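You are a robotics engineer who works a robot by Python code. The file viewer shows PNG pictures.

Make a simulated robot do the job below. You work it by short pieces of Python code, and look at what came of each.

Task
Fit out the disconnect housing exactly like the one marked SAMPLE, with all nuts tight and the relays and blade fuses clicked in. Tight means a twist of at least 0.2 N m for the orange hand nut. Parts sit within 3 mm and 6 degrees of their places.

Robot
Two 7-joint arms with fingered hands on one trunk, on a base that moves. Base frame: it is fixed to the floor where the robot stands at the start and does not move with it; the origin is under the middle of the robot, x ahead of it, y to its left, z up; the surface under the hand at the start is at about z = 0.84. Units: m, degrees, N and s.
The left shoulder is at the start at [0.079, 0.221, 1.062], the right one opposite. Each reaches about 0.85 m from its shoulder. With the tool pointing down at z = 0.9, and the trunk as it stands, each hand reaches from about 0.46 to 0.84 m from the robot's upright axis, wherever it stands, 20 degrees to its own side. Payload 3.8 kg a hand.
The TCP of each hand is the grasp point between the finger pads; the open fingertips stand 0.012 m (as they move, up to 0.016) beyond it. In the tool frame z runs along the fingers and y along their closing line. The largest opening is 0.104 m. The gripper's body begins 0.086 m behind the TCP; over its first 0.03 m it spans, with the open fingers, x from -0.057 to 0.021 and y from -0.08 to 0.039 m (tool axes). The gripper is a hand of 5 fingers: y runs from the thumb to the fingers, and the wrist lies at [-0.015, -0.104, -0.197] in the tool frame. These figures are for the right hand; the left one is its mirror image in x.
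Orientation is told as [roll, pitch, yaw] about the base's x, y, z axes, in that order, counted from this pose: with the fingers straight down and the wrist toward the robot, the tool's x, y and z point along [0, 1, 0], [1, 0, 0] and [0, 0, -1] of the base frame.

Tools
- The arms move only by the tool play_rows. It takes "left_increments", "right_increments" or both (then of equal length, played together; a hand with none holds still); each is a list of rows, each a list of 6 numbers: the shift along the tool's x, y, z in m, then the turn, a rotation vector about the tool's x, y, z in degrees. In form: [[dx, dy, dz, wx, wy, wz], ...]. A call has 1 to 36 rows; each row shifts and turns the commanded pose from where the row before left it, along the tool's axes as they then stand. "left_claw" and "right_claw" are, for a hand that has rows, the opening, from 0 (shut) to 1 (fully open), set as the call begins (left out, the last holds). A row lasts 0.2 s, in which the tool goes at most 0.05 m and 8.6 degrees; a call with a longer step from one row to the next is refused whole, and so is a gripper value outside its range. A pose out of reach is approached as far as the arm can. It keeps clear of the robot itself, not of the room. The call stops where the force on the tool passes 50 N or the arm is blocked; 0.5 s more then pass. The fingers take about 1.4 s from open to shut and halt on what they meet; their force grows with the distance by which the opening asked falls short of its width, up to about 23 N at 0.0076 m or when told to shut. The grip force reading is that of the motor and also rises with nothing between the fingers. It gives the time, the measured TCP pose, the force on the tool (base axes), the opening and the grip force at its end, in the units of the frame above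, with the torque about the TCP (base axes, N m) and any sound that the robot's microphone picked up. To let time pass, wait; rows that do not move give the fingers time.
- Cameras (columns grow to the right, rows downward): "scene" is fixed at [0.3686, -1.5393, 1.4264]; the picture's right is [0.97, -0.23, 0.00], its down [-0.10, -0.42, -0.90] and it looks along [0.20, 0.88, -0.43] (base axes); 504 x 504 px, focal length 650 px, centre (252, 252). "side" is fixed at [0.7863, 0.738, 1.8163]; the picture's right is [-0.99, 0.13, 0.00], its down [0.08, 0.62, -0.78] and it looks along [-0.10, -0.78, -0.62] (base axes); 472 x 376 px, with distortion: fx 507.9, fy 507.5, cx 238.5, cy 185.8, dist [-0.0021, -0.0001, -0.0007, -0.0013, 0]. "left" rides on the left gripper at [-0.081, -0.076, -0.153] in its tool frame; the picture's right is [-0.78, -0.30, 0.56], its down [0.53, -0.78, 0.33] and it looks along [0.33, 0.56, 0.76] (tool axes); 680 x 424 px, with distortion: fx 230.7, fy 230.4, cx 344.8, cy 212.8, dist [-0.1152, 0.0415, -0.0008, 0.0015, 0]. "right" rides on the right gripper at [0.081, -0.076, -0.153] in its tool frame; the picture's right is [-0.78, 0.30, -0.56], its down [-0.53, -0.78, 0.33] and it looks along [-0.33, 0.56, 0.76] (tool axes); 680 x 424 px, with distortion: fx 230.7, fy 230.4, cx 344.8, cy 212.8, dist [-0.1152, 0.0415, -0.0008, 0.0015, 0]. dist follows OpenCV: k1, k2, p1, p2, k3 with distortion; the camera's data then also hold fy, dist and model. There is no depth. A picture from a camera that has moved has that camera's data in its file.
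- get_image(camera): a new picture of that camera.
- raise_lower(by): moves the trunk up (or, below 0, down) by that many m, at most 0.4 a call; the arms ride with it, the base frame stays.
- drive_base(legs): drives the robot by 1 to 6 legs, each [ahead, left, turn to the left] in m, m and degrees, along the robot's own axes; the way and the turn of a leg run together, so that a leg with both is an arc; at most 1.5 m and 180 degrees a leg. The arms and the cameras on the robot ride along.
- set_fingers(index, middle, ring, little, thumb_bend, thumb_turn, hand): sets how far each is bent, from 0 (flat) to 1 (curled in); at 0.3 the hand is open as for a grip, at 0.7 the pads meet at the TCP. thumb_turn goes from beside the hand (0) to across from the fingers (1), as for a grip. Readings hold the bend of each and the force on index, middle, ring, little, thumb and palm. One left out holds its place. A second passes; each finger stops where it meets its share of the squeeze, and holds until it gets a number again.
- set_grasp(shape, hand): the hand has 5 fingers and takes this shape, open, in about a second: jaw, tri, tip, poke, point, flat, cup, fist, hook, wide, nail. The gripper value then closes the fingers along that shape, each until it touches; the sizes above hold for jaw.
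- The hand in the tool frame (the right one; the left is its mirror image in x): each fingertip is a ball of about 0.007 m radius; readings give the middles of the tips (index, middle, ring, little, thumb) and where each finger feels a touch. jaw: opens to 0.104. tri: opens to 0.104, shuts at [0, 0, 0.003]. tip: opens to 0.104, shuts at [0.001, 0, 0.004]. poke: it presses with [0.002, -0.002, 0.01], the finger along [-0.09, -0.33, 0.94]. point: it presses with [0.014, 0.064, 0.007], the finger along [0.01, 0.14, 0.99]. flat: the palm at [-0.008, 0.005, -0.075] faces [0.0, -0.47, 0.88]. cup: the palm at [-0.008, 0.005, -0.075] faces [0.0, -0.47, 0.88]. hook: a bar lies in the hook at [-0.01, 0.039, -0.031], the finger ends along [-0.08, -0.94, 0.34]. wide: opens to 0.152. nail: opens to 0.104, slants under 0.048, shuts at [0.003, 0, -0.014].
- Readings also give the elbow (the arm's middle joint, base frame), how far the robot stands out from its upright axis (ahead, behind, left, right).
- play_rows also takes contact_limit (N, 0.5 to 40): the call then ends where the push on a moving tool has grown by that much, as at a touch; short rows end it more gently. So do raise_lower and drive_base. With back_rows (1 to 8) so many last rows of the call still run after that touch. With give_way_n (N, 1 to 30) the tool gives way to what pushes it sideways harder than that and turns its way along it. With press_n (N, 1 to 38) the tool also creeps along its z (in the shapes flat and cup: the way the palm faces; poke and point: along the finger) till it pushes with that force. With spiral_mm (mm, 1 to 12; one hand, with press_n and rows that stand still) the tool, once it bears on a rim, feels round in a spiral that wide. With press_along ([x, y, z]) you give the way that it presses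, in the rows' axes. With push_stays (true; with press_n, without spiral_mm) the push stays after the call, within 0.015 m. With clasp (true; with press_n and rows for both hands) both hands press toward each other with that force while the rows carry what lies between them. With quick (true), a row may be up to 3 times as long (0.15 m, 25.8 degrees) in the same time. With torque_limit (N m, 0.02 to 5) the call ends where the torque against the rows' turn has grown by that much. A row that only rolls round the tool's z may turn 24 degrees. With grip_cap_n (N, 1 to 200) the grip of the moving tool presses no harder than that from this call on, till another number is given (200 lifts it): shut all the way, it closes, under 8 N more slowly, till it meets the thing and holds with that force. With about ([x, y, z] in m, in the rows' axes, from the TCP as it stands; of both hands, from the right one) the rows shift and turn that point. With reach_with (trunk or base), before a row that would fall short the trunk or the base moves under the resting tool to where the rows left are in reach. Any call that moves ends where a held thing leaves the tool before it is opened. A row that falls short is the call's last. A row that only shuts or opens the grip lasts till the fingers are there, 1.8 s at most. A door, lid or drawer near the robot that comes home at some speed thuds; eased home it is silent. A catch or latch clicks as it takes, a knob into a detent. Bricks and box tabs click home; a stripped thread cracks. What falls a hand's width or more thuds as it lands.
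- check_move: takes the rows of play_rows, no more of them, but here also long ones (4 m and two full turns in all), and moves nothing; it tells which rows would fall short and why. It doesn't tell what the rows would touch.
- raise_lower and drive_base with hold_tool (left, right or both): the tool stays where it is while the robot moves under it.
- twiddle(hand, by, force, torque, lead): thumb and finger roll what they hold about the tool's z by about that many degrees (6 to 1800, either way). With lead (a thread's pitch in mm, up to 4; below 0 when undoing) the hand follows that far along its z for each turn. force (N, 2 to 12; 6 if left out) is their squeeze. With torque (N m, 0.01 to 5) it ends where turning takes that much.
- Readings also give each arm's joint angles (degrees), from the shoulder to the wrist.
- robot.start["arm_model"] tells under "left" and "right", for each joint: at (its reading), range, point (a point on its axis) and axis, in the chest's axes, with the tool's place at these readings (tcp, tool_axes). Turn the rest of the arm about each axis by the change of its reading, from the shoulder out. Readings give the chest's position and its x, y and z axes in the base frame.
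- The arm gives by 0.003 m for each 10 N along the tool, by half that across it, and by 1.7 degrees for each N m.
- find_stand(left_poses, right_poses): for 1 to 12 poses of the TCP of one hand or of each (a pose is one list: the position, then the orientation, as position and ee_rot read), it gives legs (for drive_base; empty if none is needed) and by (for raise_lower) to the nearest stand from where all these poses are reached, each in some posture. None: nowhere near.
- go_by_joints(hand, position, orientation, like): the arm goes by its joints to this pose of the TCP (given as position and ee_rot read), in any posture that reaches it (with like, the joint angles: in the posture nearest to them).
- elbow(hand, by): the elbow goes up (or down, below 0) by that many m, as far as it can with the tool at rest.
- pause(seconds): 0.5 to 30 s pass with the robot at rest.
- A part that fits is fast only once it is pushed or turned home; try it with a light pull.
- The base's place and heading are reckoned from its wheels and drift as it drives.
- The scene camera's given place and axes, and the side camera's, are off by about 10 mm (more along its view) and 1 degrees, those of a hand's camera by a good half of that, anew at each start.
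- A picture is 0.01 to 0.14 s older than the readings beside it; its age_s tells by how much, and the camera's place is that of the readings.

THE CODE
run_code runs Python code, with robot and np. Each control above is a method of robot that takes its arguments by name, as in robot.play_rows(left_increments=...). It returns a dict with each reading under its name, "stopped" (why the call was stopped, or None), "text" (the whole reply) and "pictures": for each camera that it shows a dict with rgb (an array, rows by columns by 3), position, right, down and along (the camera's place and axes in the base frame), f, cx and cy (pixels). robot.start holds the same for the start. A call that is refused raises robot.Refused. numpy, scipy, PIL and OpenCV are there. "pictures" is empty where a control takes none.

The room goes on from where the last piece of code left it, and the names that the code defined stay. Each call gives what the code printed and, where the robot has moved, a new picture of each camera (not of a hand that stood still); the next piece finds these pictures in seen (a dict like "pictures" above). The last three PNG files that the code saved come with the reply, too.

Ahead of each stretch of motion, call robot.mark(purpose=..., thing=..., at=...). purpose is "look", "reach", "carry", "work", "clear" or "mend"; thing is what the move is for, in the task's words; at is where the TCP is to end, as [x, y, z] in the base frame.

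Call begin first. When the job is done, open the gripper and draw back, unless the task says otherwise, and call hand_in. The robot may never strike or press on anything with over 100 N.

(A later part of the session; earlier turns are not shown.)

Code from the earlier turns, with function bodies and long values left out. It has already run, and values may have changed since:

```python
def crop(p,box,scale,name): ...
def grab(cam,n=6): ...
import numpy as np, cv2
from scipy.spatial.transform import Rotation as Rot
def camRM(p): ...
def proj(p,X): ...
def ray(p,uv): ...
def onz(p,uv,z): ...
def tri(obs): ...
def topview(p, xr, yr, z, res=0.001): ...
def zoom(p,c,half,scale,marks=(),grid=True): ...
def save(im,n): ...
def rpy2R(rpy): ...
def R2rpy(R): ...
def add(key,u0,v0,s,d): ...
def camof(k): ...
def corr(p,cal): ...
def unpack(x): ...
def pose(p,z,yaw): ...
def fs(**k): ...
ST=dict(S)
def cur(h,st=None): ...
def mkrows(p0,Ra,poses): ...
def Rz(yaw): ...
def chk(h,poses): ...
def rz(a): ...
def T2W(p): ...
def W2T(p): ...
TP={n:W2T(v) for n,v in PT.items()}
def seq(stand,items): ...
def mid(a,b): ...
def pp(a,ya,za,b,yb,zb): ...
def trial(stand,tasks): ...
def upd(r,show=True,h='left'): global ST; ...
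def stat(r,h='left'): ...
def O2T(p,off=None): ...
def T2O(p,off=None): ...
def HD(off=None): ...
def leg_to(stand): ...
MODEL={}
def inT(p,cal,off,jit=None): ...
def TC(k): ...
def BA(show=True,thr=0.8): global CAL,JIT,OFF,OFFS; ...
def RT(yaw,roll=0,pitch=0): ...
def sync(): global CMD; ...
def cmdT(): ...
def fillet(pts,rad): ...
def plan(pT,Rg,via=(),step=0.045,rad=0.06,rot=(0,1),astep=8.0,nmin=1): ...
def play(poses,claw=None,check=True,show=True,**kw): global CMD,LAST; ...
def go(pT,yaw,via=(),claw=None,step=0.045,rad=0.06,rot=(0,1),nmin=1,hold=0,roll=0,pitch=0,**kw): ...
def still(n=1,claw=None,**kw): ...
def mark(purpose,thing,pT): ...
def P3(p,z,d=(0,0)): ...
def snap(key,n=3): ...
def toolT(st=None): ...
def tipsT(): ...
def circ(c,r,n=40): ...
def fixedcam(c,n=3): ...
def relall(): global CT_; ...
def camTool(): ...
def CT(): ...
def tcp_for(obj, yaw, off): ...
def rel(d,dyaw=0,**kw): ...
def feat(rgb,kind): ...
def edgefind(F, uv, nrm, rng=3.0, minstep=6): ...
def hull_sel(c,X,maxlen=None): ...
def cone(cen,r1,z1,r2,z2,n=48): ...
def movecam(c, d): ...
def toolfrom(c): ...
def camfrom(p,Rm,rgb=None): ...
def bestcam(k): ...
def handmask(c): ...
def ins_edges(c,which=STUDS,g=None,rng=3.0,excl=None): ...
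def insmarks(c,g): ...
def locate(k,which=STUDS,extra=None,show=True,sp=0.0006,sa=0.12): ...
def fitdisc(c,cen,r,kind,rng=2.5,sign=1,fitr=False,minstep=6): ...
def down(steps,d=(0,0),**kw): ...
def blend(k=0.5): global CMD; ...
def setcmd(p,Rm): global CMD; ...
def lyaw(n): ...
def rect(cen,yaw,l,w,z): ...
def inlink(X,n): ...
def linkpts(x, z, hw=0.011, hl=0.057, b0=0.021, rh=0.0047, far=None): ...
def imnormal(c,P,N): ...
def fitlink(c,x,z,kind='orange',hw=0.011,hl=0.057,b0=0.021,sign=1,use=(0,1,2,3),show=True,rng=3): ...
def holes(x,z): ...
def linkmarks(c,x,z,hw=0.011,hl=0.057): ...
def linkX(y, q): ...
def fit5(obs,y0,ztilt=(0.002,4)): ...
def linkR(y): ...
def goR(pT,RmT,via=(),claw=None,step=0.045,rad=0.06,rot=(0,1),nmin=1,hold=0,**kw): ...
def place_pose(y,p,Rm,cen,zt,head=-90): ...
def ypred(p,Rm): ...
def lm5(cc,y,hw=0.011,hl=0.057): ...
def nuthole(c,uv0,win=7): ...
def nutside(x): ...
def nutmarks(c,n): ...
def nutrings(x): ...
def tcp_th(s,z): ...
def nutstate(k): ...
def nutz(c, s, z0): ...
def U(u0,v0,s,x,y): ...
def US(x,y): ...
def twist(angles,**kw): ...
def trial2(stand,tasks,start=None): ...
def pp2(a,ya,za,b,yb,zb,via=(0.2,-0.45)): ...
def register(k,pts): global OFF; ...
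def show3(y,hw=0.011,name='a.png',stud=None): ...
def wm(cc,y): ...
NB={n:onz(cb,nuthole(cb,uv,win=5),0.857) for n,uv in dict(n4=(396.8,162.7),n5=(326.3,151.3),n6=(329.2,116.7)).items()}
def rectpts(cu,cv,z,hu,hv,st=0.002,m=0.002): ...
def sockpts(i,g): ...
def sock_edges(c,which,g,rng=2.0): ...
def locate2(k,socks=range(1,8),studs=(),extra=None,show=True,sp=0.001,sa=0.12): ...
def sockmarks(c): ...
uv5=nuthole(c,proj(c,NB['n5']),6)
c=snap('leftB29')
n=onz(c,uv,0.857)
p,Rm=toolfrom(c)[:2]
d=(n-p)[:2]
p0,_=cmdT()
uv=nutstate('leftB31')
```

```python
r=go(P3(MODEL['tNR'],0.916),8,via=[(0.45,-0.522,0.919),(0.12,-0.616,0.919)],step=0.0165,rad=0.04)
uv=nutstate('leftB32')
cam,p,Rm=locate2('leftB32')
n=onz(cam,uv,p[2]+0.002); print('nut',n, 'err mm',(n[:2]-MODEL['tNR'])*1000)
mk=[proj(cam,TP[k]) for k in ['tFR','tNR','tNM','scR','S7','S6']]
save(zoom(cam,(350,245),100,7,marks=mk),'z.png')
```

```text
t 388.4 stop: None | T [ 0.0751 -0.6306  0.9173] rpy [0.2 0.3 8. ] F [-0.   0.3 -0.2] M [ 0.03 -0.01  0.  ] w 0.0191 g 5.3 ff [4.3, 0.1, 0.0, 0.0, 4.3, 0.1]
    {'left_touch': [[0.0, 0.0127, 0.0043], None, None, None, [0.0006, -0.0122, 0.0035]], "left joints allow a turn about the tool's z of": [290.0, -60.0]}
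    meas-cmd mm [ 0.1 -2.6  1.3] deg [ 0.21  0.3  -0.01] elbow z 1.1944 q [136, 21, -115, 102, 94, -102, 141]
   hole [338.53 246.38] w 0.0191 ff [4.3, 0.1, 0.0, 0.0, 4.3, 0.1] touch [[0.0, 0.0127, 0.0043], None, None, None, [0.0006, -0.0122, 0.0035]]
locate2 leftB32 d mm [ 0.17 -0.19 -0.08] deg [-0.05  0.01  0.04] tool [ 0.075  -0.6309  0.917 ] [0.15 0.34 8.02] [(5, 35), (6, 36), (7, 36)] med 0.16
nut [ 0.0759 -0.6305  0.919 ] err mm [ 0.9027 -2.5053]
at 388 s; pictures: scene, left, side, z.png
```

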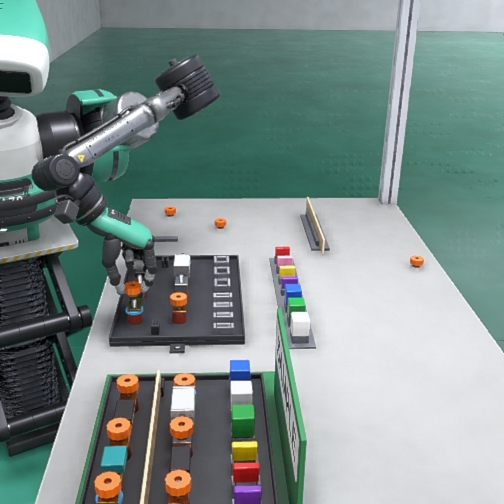

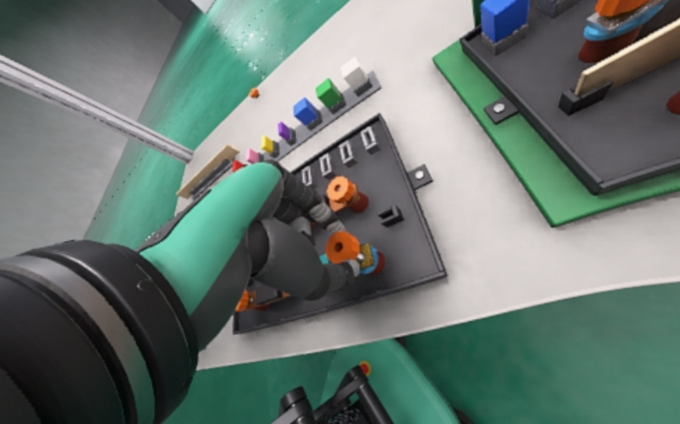

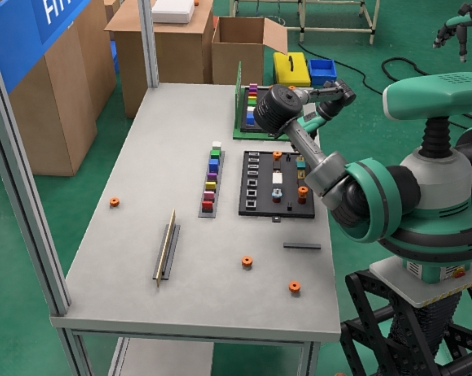

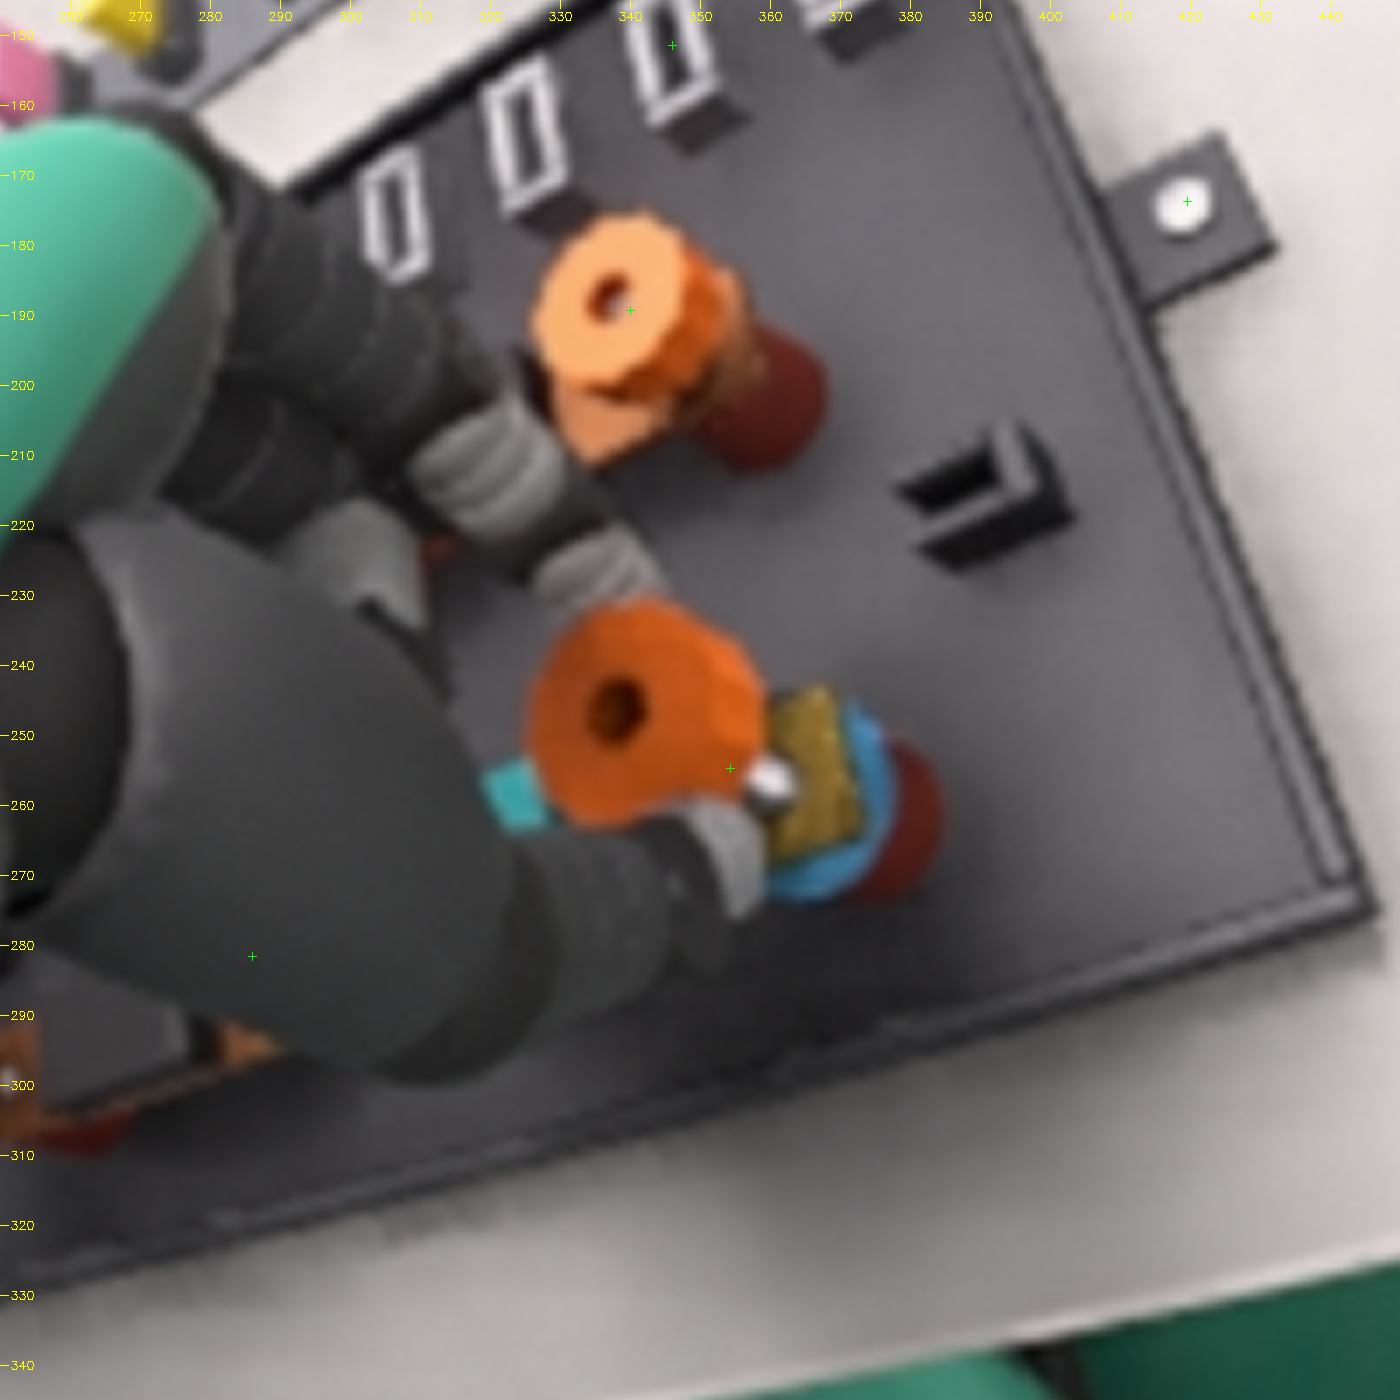

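```python
r=down([3,3,2,1],d=(-0.0006,0.0025))
uv=nutstate('leftB33')
cam,p,Rm=locate2('leftB33')
n=onz(cam,uv,p[2]+0.002); print('nut',n, 'err mm',(n[:2]-MODEL['tNR'])*1000)
```

```text
t 389.4 stop: None | T [ 0.0751 -0.6277  0.9075] rpy [0.2 0.3 8. ] F [0.8 0.  0. ] M [-0.01 -0.    0.03] w 0.0191 g 4.9 ff [4.3, 0.0, 0.0, 0.0, 4.4, 0.0]
    {'left_touch': [[0.0004, 0.0123, 0.0037], None, None, None, [0.0002, -0.0127, 0.0037]], "left joints allow a turn about the tool's z of": [290.0, -60.0]}
    meas-cmd mm [ 0.7 -2.2  0.5] deg [ 0.21  0.3  -0.01] elbow z 1.1932 q [135, 22, -116, 103, 94, -102, 142]
   hole [338.31 246.38] w 0.0191 ff [4.3, 0.0, 0.0, 0.0, 4.4, 0.0] touch [[0.0004, 0.0123, 0.0037], None, None, None, [0.0002, -0.0127, 0.0037]]
locate2 leftB33 d mm [ 0.33 -1.47 -0.33] deg [-0.12  0.05  0.03] tool [ 0.0747 -0.6288  0.9071] [0.12 0.38 8.02] [(4, 15), (5, 36), (6, 36), (7, 36)] med 0.18
nut [ 0.0757 -0.6283  0.9091] err mm [ 0.7085 -0.2535]
at 389 s; pictures: scene, left, side
```

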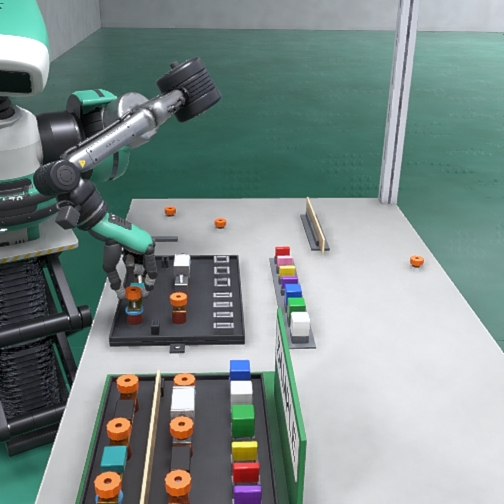

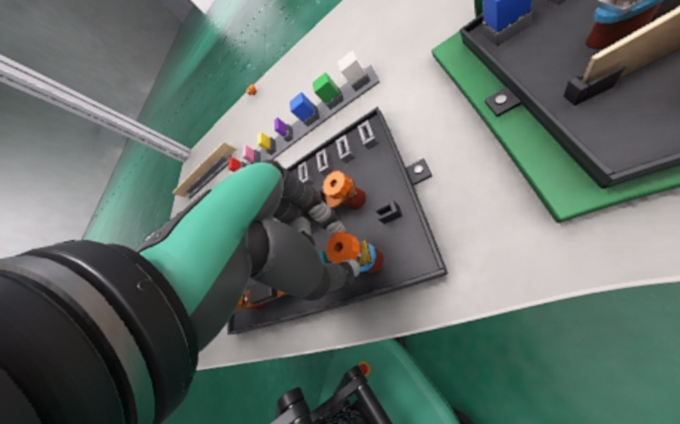

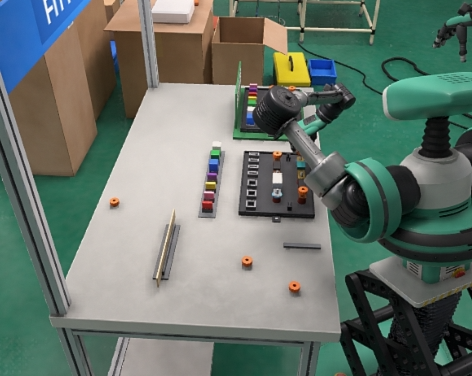

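```python
r=down([1,1,1,1,1,1,1,1,1,1,0.7],d=(-0.0003,0.0003),contact_limit=2.5)
uv=nutstate('leftB34')
cam,p,Rm=locate2('leftB34')
print(nutz(cam,'NR',0.899))
mk=[proj(cam,TP[n]) for n in ['tFR','tNR','scR','S7','S6']]
save(zoom(cam,(360,255),60,8,marks=mk),'z.png')
```

```text
t 391.9 stop: None | T [ 0.0742 -0.6283  0.8968] rpy [0.2 0.3 8. ] F [-0.2 -0.3  0.1] M [ 0.   -0.01 -0.02] w 0.0188 g 4.6 ff [4.2, 0.0, 0.0, 0.1, 4.3, 0.0]
    {'left_touch': [[0.0007, 0.0129, 0.0044], None, None, None, [-0.0003, -0.0124, 0.003]], "left joints allow a turn about the tool's z of": [290.0, -60.0]}
    meas-cmd mm [ 0.1 -3.1  0.5] deg [ 0.21  0.3  -0.01] elbow z 1.1882 q [134, 21, -116, 103, 93, -101, 143]
   hole [338.4  246.15] w 0.0188 ff [4.2, 0.0, 0.0, 0.1, 4.3, 0.0] touch [[0.0007, 0.0129, 0.0044], None, None, None, [-0.0003, -0.0124, 0.003]]
locate2 leftB34 d mm [ 1.13 -0.21  0.38] deg [-0.07 -0.03  0.06] tool [ 0.0748 -0.6287  0.8966] [0.07 0.3  8.05] [(4, 15), (5, 35), (6, 36), (7, 36)] med 0.18
(np.float64(0.8991258492295514), array([-0.3905,  1.0776]), array([338.3973, 246.1522]))
at 392 s; pictures: scene, left, side, z.png
```

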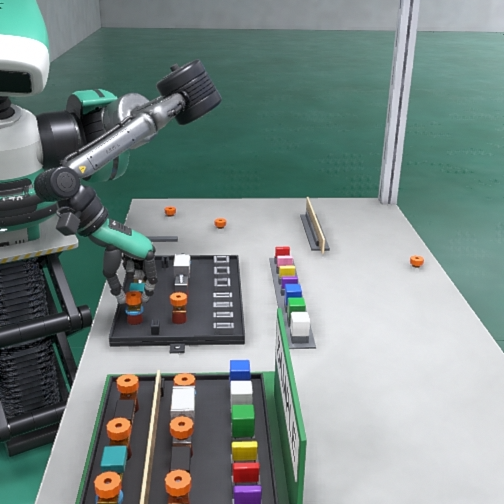

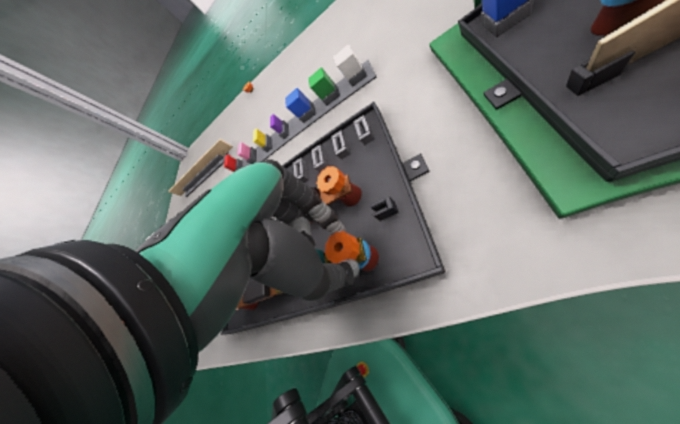

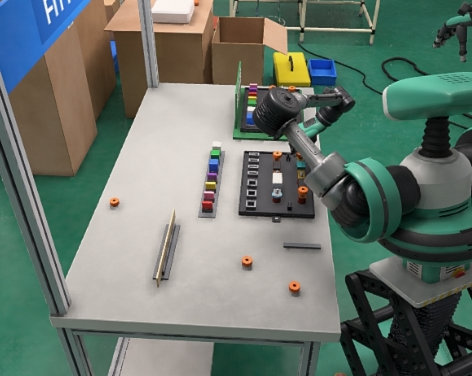

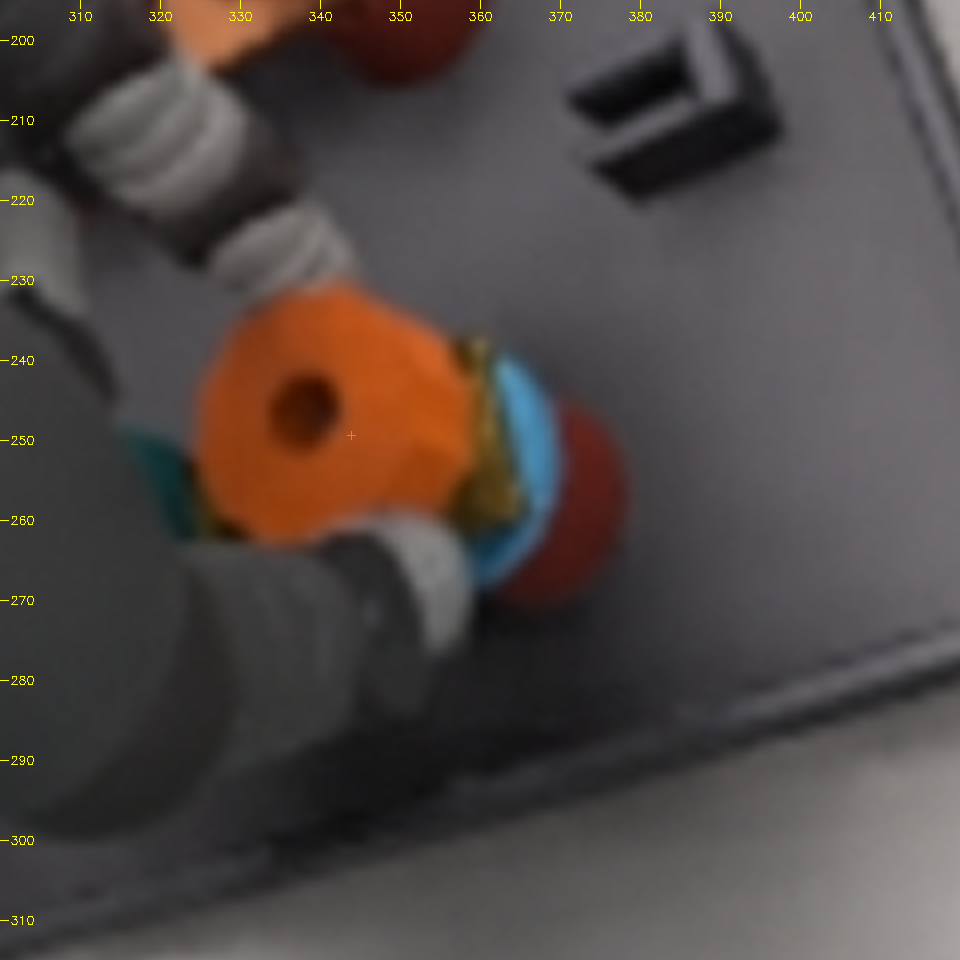

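```python
r=down([0.3,0.5,0.5,0.5,0.5],d=(-0.0005,0.0),contact_limit=2)
uv=nutstate('leftB35')
cam,p,Rm=locate2('leftB35')
print(nutz(cam,'NR',0.899))
```

```text
t 392.6 stop: stopped in row 1 (left hand): the force on the tool changed by as much as was asked; the commanded pose now lies on the row's line, as far along as the tool got | T [ 0.0752 -0.6281  0.8978] rpy [0.2 0.3 8. ] F [-0.2  2.2 -0.5] M [ 0.01 -0.01  0.01] w 0.0192 g 5.3 ff [4.7, 0.1, 0.0, 0.0, 5.0, 0.0]
    {'left_touch': [[0.0002, 0.0128, 0.003], None, None, None, [-0.0002, -0.0119, 0.0035]], "left joints allow a turn about the tool's z of": [290.0, -60.0], 'stopped in row 1 (left hand)': "the force on the tool changed by as much as was asked; the commanded pose now lies on the row's line, as far along as the tool got"}
    meas-cmd mm [ 1.6 -2.9  3.8] deg [ 0.21  0.3  -0.01] elbow z 1.1854 q [134, 21, -116, 103, 93, -101, 143]
   hole [338.15 246.53] w 0.0192 ff [4.7, 0.1, 0.0, 0.0, 5.0, 0.0] touch [[0.0002, 0.0128, 0.003], None, None, None, [-0.0002, -0.0119, 0.0035]]
locate2 leftB35 d mm [ 0.29 -0.27 -0.02] deg [-0.08  0.02  0.05] tool [ 0.0744 -0.6285  0.8965] [0.07 0.34 8.05] [(4, 16), (5, 36), (6, 36), (7, 36)] med 0.18
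(np.float64(0.8989820095945823), array([-0.0594,  0.1628]), array([338.1463, 246.5337]))
at 393 s; pictures: scene, side
```

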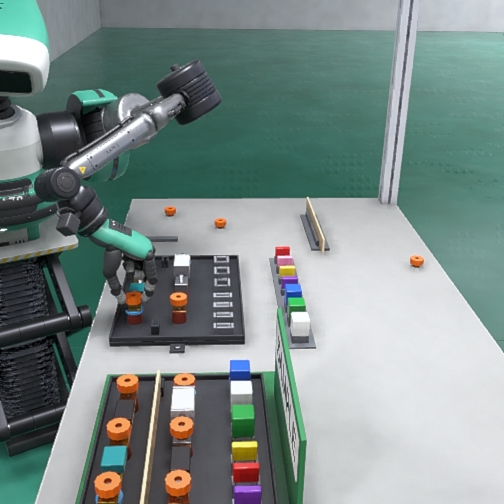

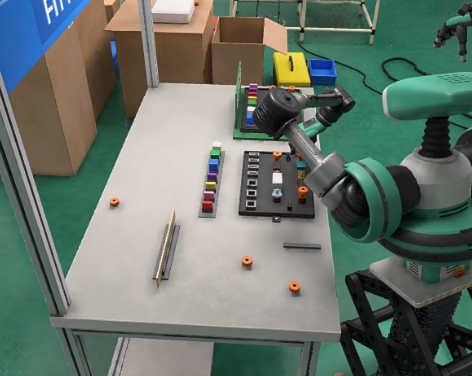

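```python
mark('work','hand nut',P3(MODEL['tNR'],0.895))
setcmd(p,Rm)
still(1,claw=0.16,grip_cap_n=200)
r=upd(robot.twiddle(hand='left',by=1050,force=5,lead=1.35))
sync()
uv=nutstate('leftB36')
cam,p,Rm=locate2('leftB36')
print(nutz(cam,'NR',0.897))
mk=[proj(cam,TP[n]) for n in ['tFR','tNR','tNM','scR','S7','S6']]
save(zoom(cam,(360,255),60,8,marks=mk),'z.png')
```

```text
t 393.2 stop: None | T [ 0.0753 -0.6281  0.8976] rpy [0.2 0.3 8. ] F [ 0.2  2.9 -2.5] M [ 0.02 -0.04  0.01] w 0.0206 g 10.6 ff [10.0, 0.0, 0.0, 0.1, 10.0, 0.0]
    {'left_mean force': [0.53, 1.92, -1.99], 'left_touch': [[-0.0008, 0.0128, 0.004], None, None, None, [-0.0001, -0.0125, 0.0027]], 'right_mean force': [0.1, -0.03, -0.01], "left joints allow a turn about the tool's z of": [290.0, -60.0]}
    meas-cmd mm [0.9 0.5 1.1] deg [ 0.13 -0.05 -0.06] elbow z 1.1854 q [134, 21, -116, 103, 93, -101, 143]
t 444.8 stop: it turns too hard, or the strokes slip, at about 0.13 N m | T [ 0.0752 -0.628   0.8976] rpy [-0.  -0.2  8. ] F [ 0.5 -0.8 -0.4] M [-0.03  0.02  0.  ] w 0.026 g 0.0 ff [0.1, 0.0, 0.0, 0.0, 0.0, 0.0]
    {'fingers rolled': 976.0, 'strokes': 26}
   hole [340.5  247.87] w 0.026 ff [0.1, 0.0, 0.0, 0.0, 0.0, 0.0] touch [[-0.0008, 0.0128, 0.004], None, None, None, [-0.0001, -0.0125, 0.0027]]
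locate2 leftB36 d mm [-0.49  0.05 -0.22] deg [-0.07  0.06  0.08] tool [ 0.0744 -0.6284  0.8964] [-0.03 -0.1   8.02] [(4, 16), (5, 36), (6, 36), (7, 36)] med 0.14
(np.float64(0.8953835018743489), array([ 0.1647, -0.4354]), array([340.505 , 247.8715]))
at 445 s; pictures: scene, left, side, z.png
```

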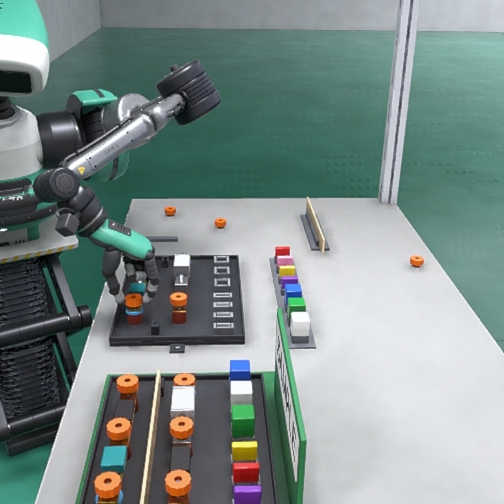

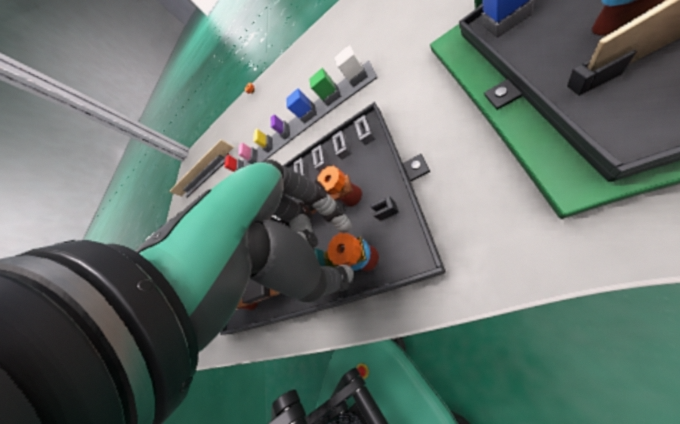

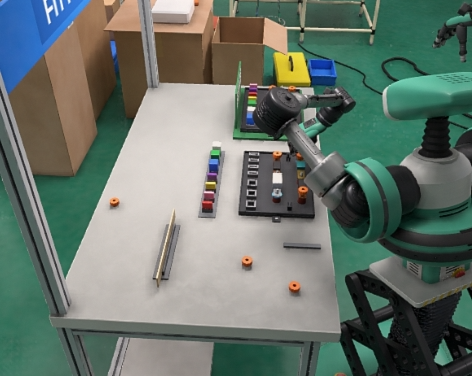

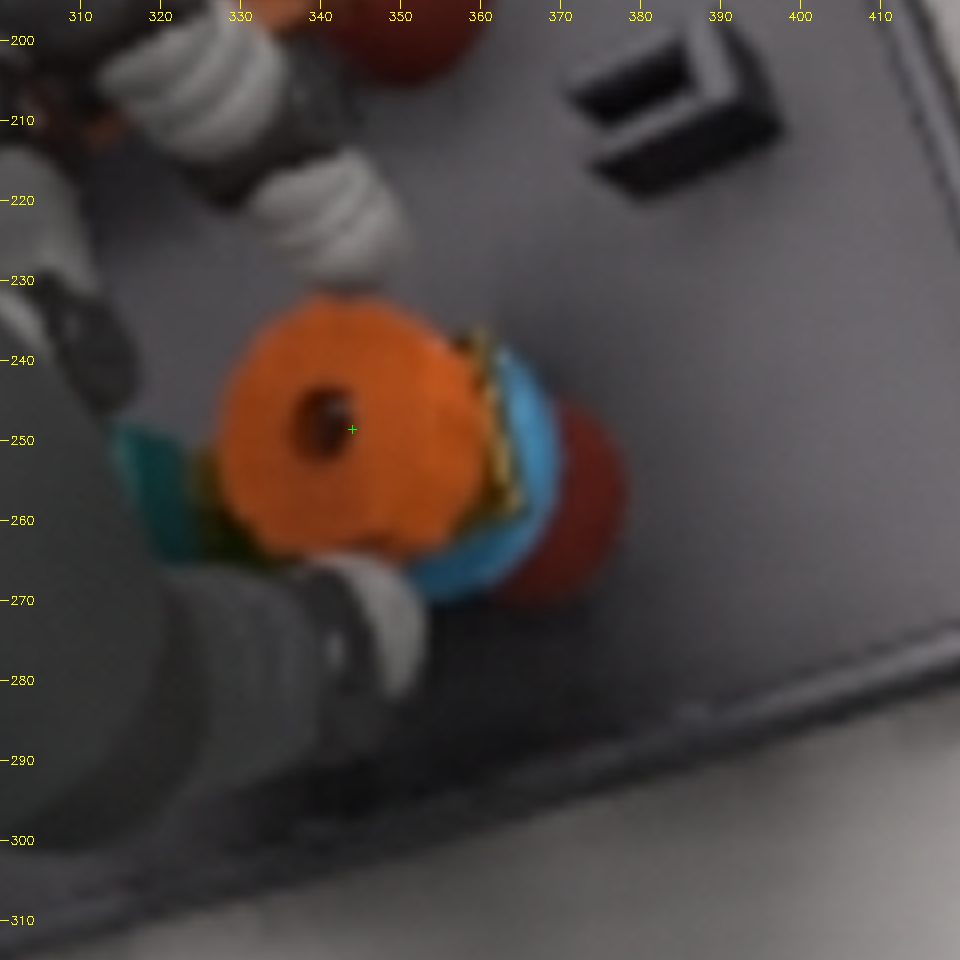

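```python
r=down([0,0,0],claw=0)
```

```text
t 446.3 stop: None | T [ 0.0747 -0.6279  0.8974] rpy [-0.  -0.2  8. ] F [-1.1  0.7 -0.5] M [-0.04  0.    0.01] w 0.0197 g 23.1 ff [19.8, 0.1, 0.0, 0.0, 21.4, 0.0]
    {'left_mean force': [-0.9, 0.45, 0.1], 'left_touch': [[-0.0007, 0.014, 0.0038], None, None, None, [-0.0002, -0.0126, 0.0033]], 'right_mean force': [-0.21, 0.06, -0.16], "left joints allow a turn about the tool's z of": [290.0, -60.0]}
    meas-cmd mm [-0.5  0.1 -0.2] deg [0. 0. 0.] elbow z 1.1833 q [134, 21, -116, 103, 93, -101, 144]
at 446 s; pictures: scene, left, side
```

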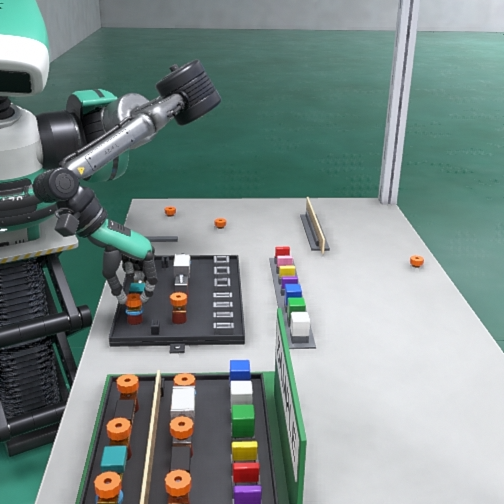

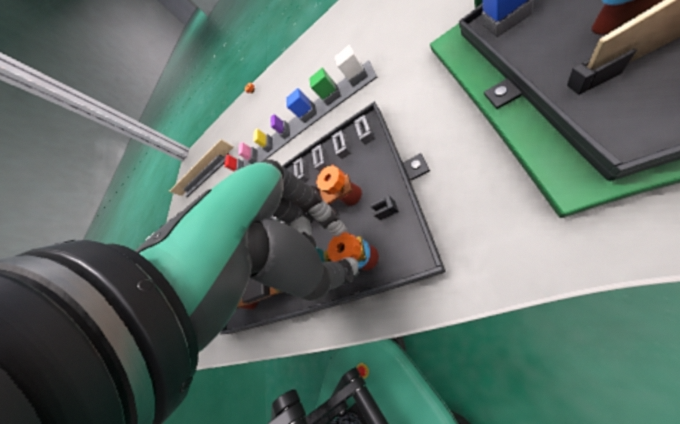

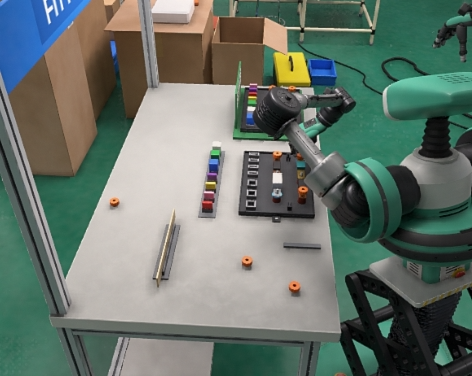

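```python
r=twist([1.5]*34,torque_limit=0.28)
```

```text
t 456.6 stop: None | T [ 0.0713 -0.6297  0.8961] rpy [ -0.4   0.  -43.2] F [-8.2 -6.8  0.3] M [-0.03  0.02 -0.07] w 0.0175 g 23.0 ff [22.3, 0.0, 0.0, 0.0, 21.8, 0.1]
    {'left_touch': [[0.0014, 0.0106, 0.0038], None, None, None, [-0.0004, -0.0118, 0.003]], "left joints allow a turn about the tool's z of": [240.0, -110.0]}
    meas-cmd mm [-3.9 -1.7 -1.5] deg [-0.24  0.52 -0.2 ] elbow z 1.1857 q [138, 38, -118, 122, 72, -78, 104]
at 457 s; pictures: scene, left, side
```

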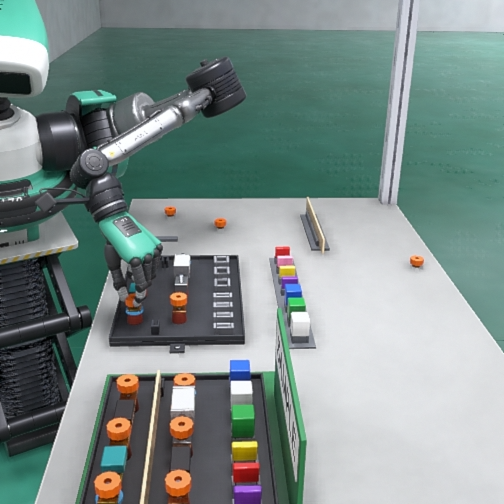

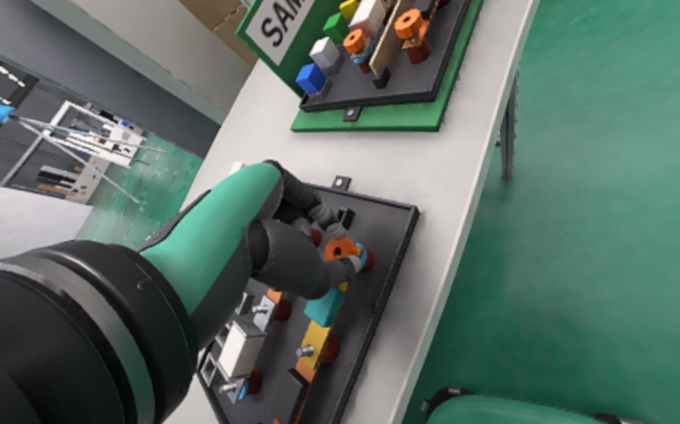

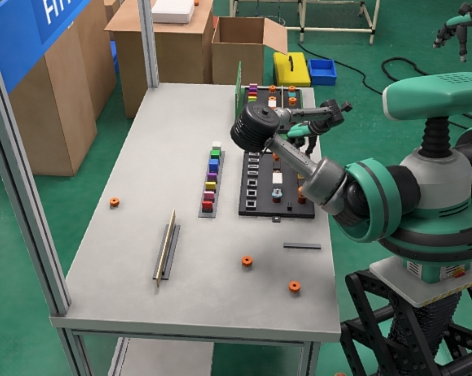

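```python
mark('mend','hand nut',P3(MODEL['tNR'],0.8925))
r=still(2,claw=0.31)
p0,_=cmdT()
r=go(P3(p0,p0[2]-0.003),5,hold=1)
uv=nutstate('leftB37')
cam,p,Rm=locate2('leftB37')
print(nutz(cam,'NR',0.8955))
mk=[proj(cam,TP[n]) for n in ['tFR','tNR','tNM','scR','S7','S6']]
save(zoom(cam,(345,250),35,14,marks=mk),'z.png')
print(LAST['left_fingertips'])
```

```text
t 459.5 stop: None | T [ 0.0703 -0.6308  0.8971] rpy [ -0.6  -0.2 -43.4] F [-1.  -1.  -0.4] M [ 0.01 -0.01  0.01] w 0.0347 g 0.1 ff [0.0, 0.0, 0.0, 0.0, 0.1, 0.0]
    {'left_mean force': [-0.56, -0.41, -0.89], 'right_mean force': [-0.07, 0.2, 0.09], "left joints allow a turn about the tool's z of": [240.0, -110.0]}
    meas-cmd mm [-4.9 -2.8 -0.5] deg [-0.52  0.55 -0.4 ] elbow z 1.1847 q [138, 38, -118, 122, 72, -78, 104]
t 461.5 stop: None | T [ 0.0745 -0.6279  0.893 ] rpy [0.  0.1 5. ] F [-0.1  0.7 -0.4] M [-0.03 -0.    0.  ] w 0.0338 g 0.1 ff [0.0, 0.0, 0.0, 0.0, 0.1, 0.1]
    {"left joints allow a turn about the tool's z of": [290.0, -60.0]}
    meas-cmd mm [-0.7  0.1 -1.6] deg [ 0.01  0.1  -0.01] elbow z 1.1816 q [133, 22, -115, 105, 90, -101, 142]
   hole [338.79 246.25] w 0.0338 ff [0.0, 0.0, 0.0, 0.0, 0.1, 0.1] touch None
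locate2 leftB37 d mm [ 0.67 -0.33  0.31] deg [-0.02 -0.03  0.01] tool [ 0.0743 -0.6283  0.8931] [-0.08  0.09  4.95] [(5, 36), (6, 36), (7, 36)] med 0.13
(np.float64(0.895019267764259), array([-0.1325,  0.3527]), array([338.7862, 246.2504]))
[[0.0001, 0.0226, 0.004], [0.0092, -0.0038, -0.0469], [0.0256, -0.0075, -0.0553], [0.0368, -0.0076, -0.0623], [-0.0007, -0.0241, 0.0028]]
at 462 s; pictures: scene, left, side, z.png
```

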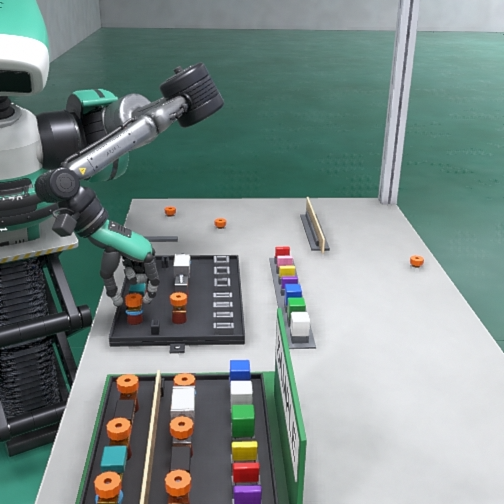

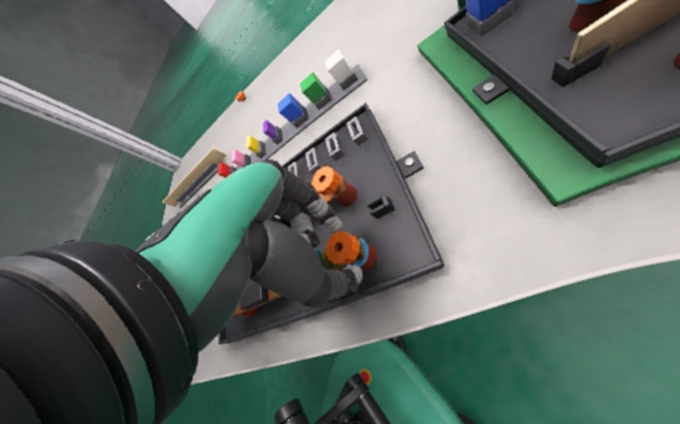

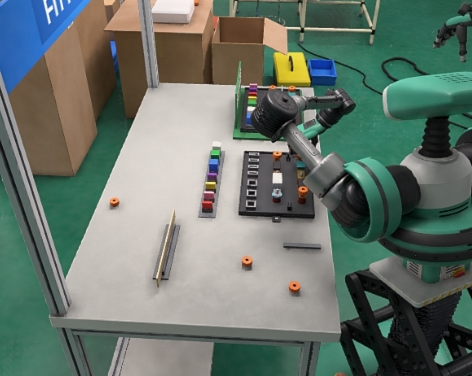

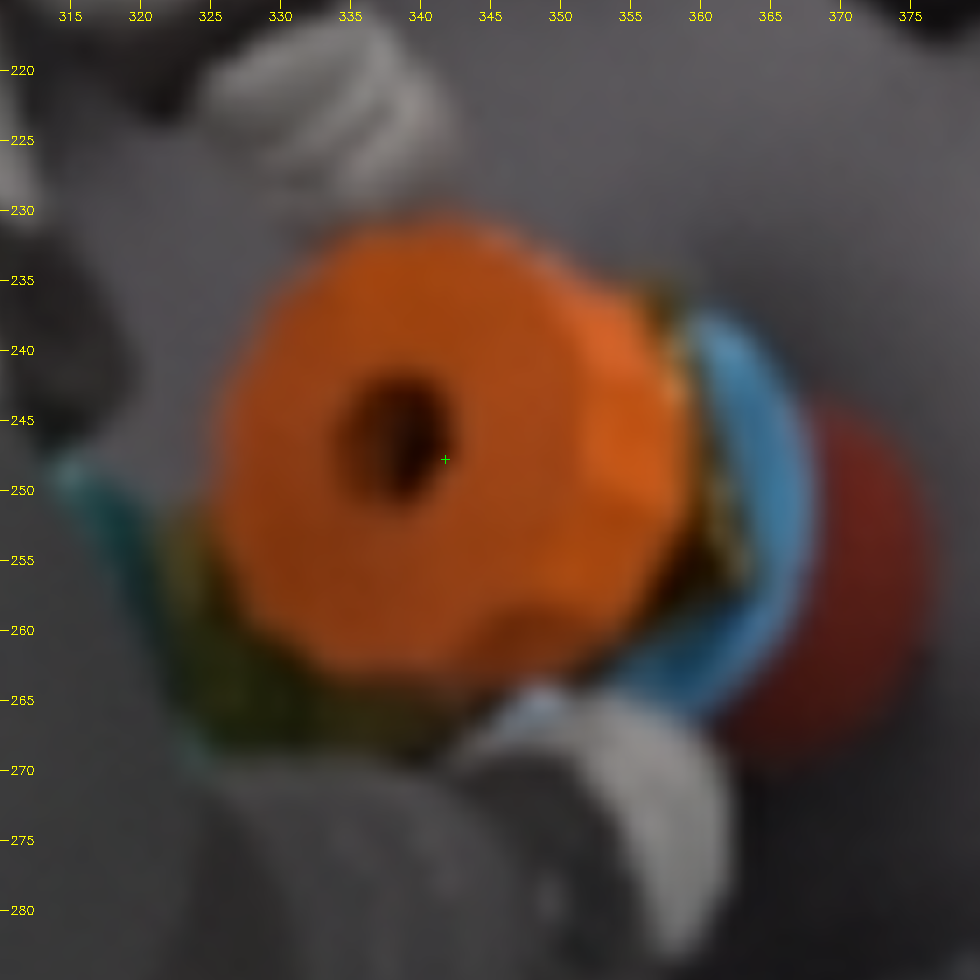

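```python
mark('work','hand nut',P3(MODEL['tNR'],0.893))
r=down([0,0,0],d=(0.0012,0.0005),claw=0)
r=twist([1.5]*10,torque_limit=0.29-max(0,LAST['left_ft_torque'][2]) if 'left_ft_torque' in LAST else 0.28)
```

```text
t 462.6 stop: None | T [ 0.0749 -0.6269  0.8927] rpy [0.  0.1 5. ] F [-0.7  0.5  0.8] M [ 0.03 -0.05  0.06] w 0.0213 g 22.9 ff [14.3, 0.0, 0.0, 0.0, 14.9, 0.1]
    {'left_mean force': [-0.26, -0.05, 0.07], 'left_touch': [[-0.0012, 0.0128, 0.0039], None, None, None, [0.0003, -0.0131, 0.0035]], 'right_mean force': [-0.01, -0.21, -0.25], "left joints allow a turn about the tool's z of": [290.0, -60.0]}
    meas-cmd mm [-1.5  0.6 -1.9] deg [ 0.01  0.1  -0.01] elbow z 1.1802 q [133, 23, -115, 105, 90, -101, 142]
t 465.1 stop: None | T [ 0.0747 -0.6284  0.894 ] rpy [-0.2  0.1 -9.8] F [-3.1 -1.7 -0.2] M [ 0.01 -0.03  0.11] w 0.0186 g 22.9 ff [18.3, 0.0, 0.1, 0.0, 21.9, 0.0]
    {'left_touch': [[0.0002, 0.012, 0.0039], None, None, None, [-0.0006, -0.0128, 0.0031]], "left joints allow a turn about the tool's z of": [280.0, -60.0]}
    meas-cmd mm [-1.7 -0.9 -0.6] deg [-0.16  0.16  0.19] elbow z 1.1867 q [135, 27, -116, 111, 84, -95, 131]
at 465 s; pictures: scene, left, side
```

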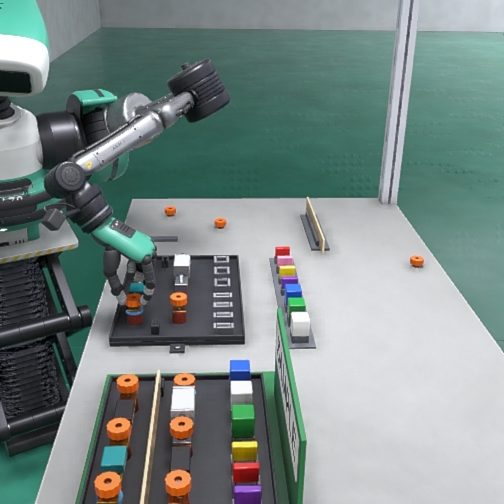

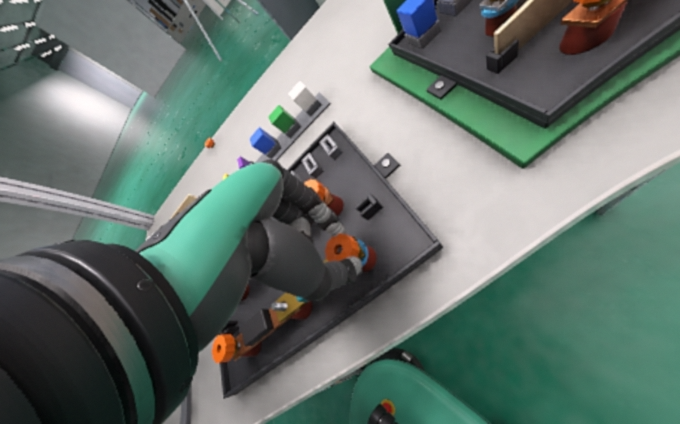

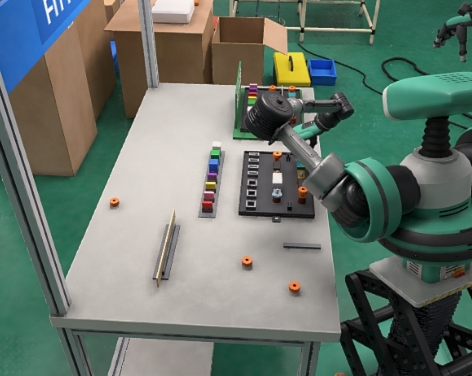

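```python
uv=nutstate('leftB38')
cam,p,Rm=locate2('leftB38')
print(nutz(cam,'NR',0.8955))
print('stud in tool',Rm.T@(P3(MODEL['tNR'],0.889)-p)*1000)
print(LAST['left_fingertips'],LAST['left_ft_force'],LAST['left_ft_torque'], HD())
print({k:v for k,v in LAST.items() if 'chest' in k})
mk=[proj(cam,TP[n]) for n in ['tFR','tNR','tNM','scR','S7','S6']]
save(zoom(cam,(345,250),35,14,marks=mk),'z.png')
```

```text
hole [337.98 248.81] w 0.0186 ff [18.3, 0.0, 0.1, 0.0, 21.9, 0.0] touch [[0.0002, 0.012, 0.0039], None, None, None, [-0.0006, -0.0128, 0.0031]]
locate2 leftB38 d mm [0.47 0.17 0.01] deg [-0.01  0.01  0.02] tool [ 0.0748 -0.6293  0.8937] [-0.25  0.1  -9.79] [(6, 31), (7, 36)] med 0.16
(np.float64(0.8951014984073242), array([ 0.2679, -0.7244]), array([337.9821, 248.8052]))
stud in tool [1.3158 0.018  4.6472]
[[-0.0001, 0.0155, 0.0046], [0.0074, -0.0018, -0.0581], [0.0253, -0.0051, -0.0664], [0.0369, -0.0044, -0.0709], [-0.0016, -0.017, 0.0029]] [-3.3, -1.2, -0.2] [0.01, -0.03, 0.11] -9.088313886282823
{'chest position': [0.1771, -0.1392, 1.0696], 'chest axes': [[0.3046, -0.92, -0.2465], [0.9494, 0.3142, 0.0006], [0.0769, -0.2342, 0.9691]]}
at 465 s; pictures: z.png
```

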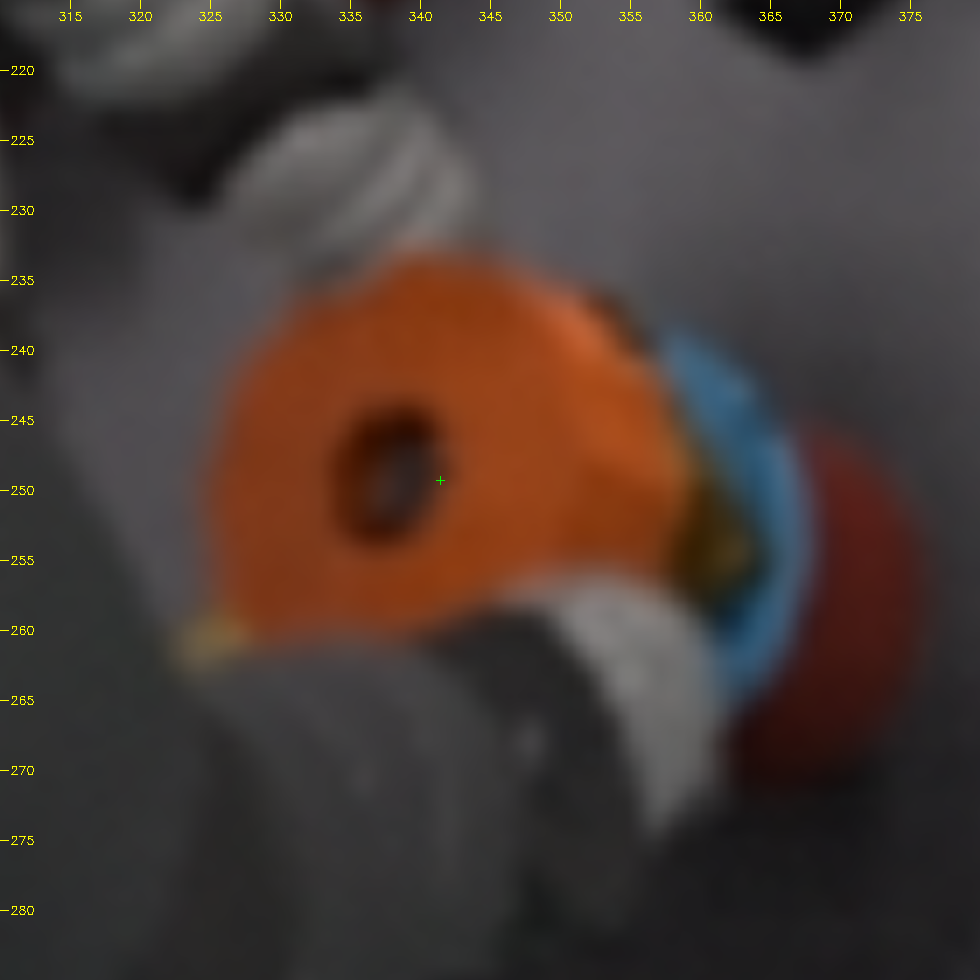

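```python
def twist2(deg,dT,n=None,**kw):
    n=n or max(1,int(round(abs(deg)/1.5)))
    ps=[]; d=rz(HD())@np.array([dT[0],dT[1],dT[2] if len(dT)>2 else 0])
    for i in range(1,n+1):
        f=min(1,(i+2)/n) 
        ps.append((CMD[0]+d*f,CMD[1]@Rot.from_euler('z',deg*i/n,degrees=True).as_matrix()))
    return play(ps,**kw)
dx=Rm@np.array([0.003,0,0])
r=twist2(15,dx[:2],torque_limit=0.19)
uv=nutstate('leftB39')
cam,p,Rm=locate2('leftB39')
print('stud in tool',Rm.T@(P3(MODEL['tNR'],0.889)-p)*1000, LAST['left_fingertips'][0],LAST['left_fingertips'][4])
```

```text
t 468.1 stop: None | T [ 0.0761 -0.6259  0.8932] rpy [ -0.2  -0.1 -24.6] F [-2.7 -4.7 -0.2] M [ 0.   -0.02  0.26] w 0.0191 g 22.8 ff [22.1, 0.0, 0.0, 0.0, 23.5, 0.0]
    {'left_touch': [[-0.0005, 0.0129, 0.0039], None, None, None, [0.0031, -0.0127, 0.0025]], "left joints allow a turn about the tool's z of": [260.0, -90.0]}
    meas-cmd mm [-0.8 -1.4 -1.4] deg [-0.22  0.03  0.39] elbow z 1.1903 q [137, 32, -117, 118, 78, -88, 120]
   hole [340.9  246.76] w 0.0191 ff [22.1, 0.0, 0.0, 0.0, 23.5, 0.0] touch [[-0.0005, 0.0129, 0.0039], None, None, None, [0.0031, -0.0127, 0.0025]]
locate2 leftB39 d mm [ 0.53 -0.37  0.22] deg [-0.01 -0.02 -0.01] tool [ 0.076  -0.626   0.8933] [ -0.08  -0.02 -24.64] [(7, 36)] med 0.14
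stud in tool [-2.2339 -0.1004  4.2711] [-0.0001, 0.0155, 0.0046] [0.0036, -0.0186, 0.0015]
at 468 s; pictures: scene, left, side
```

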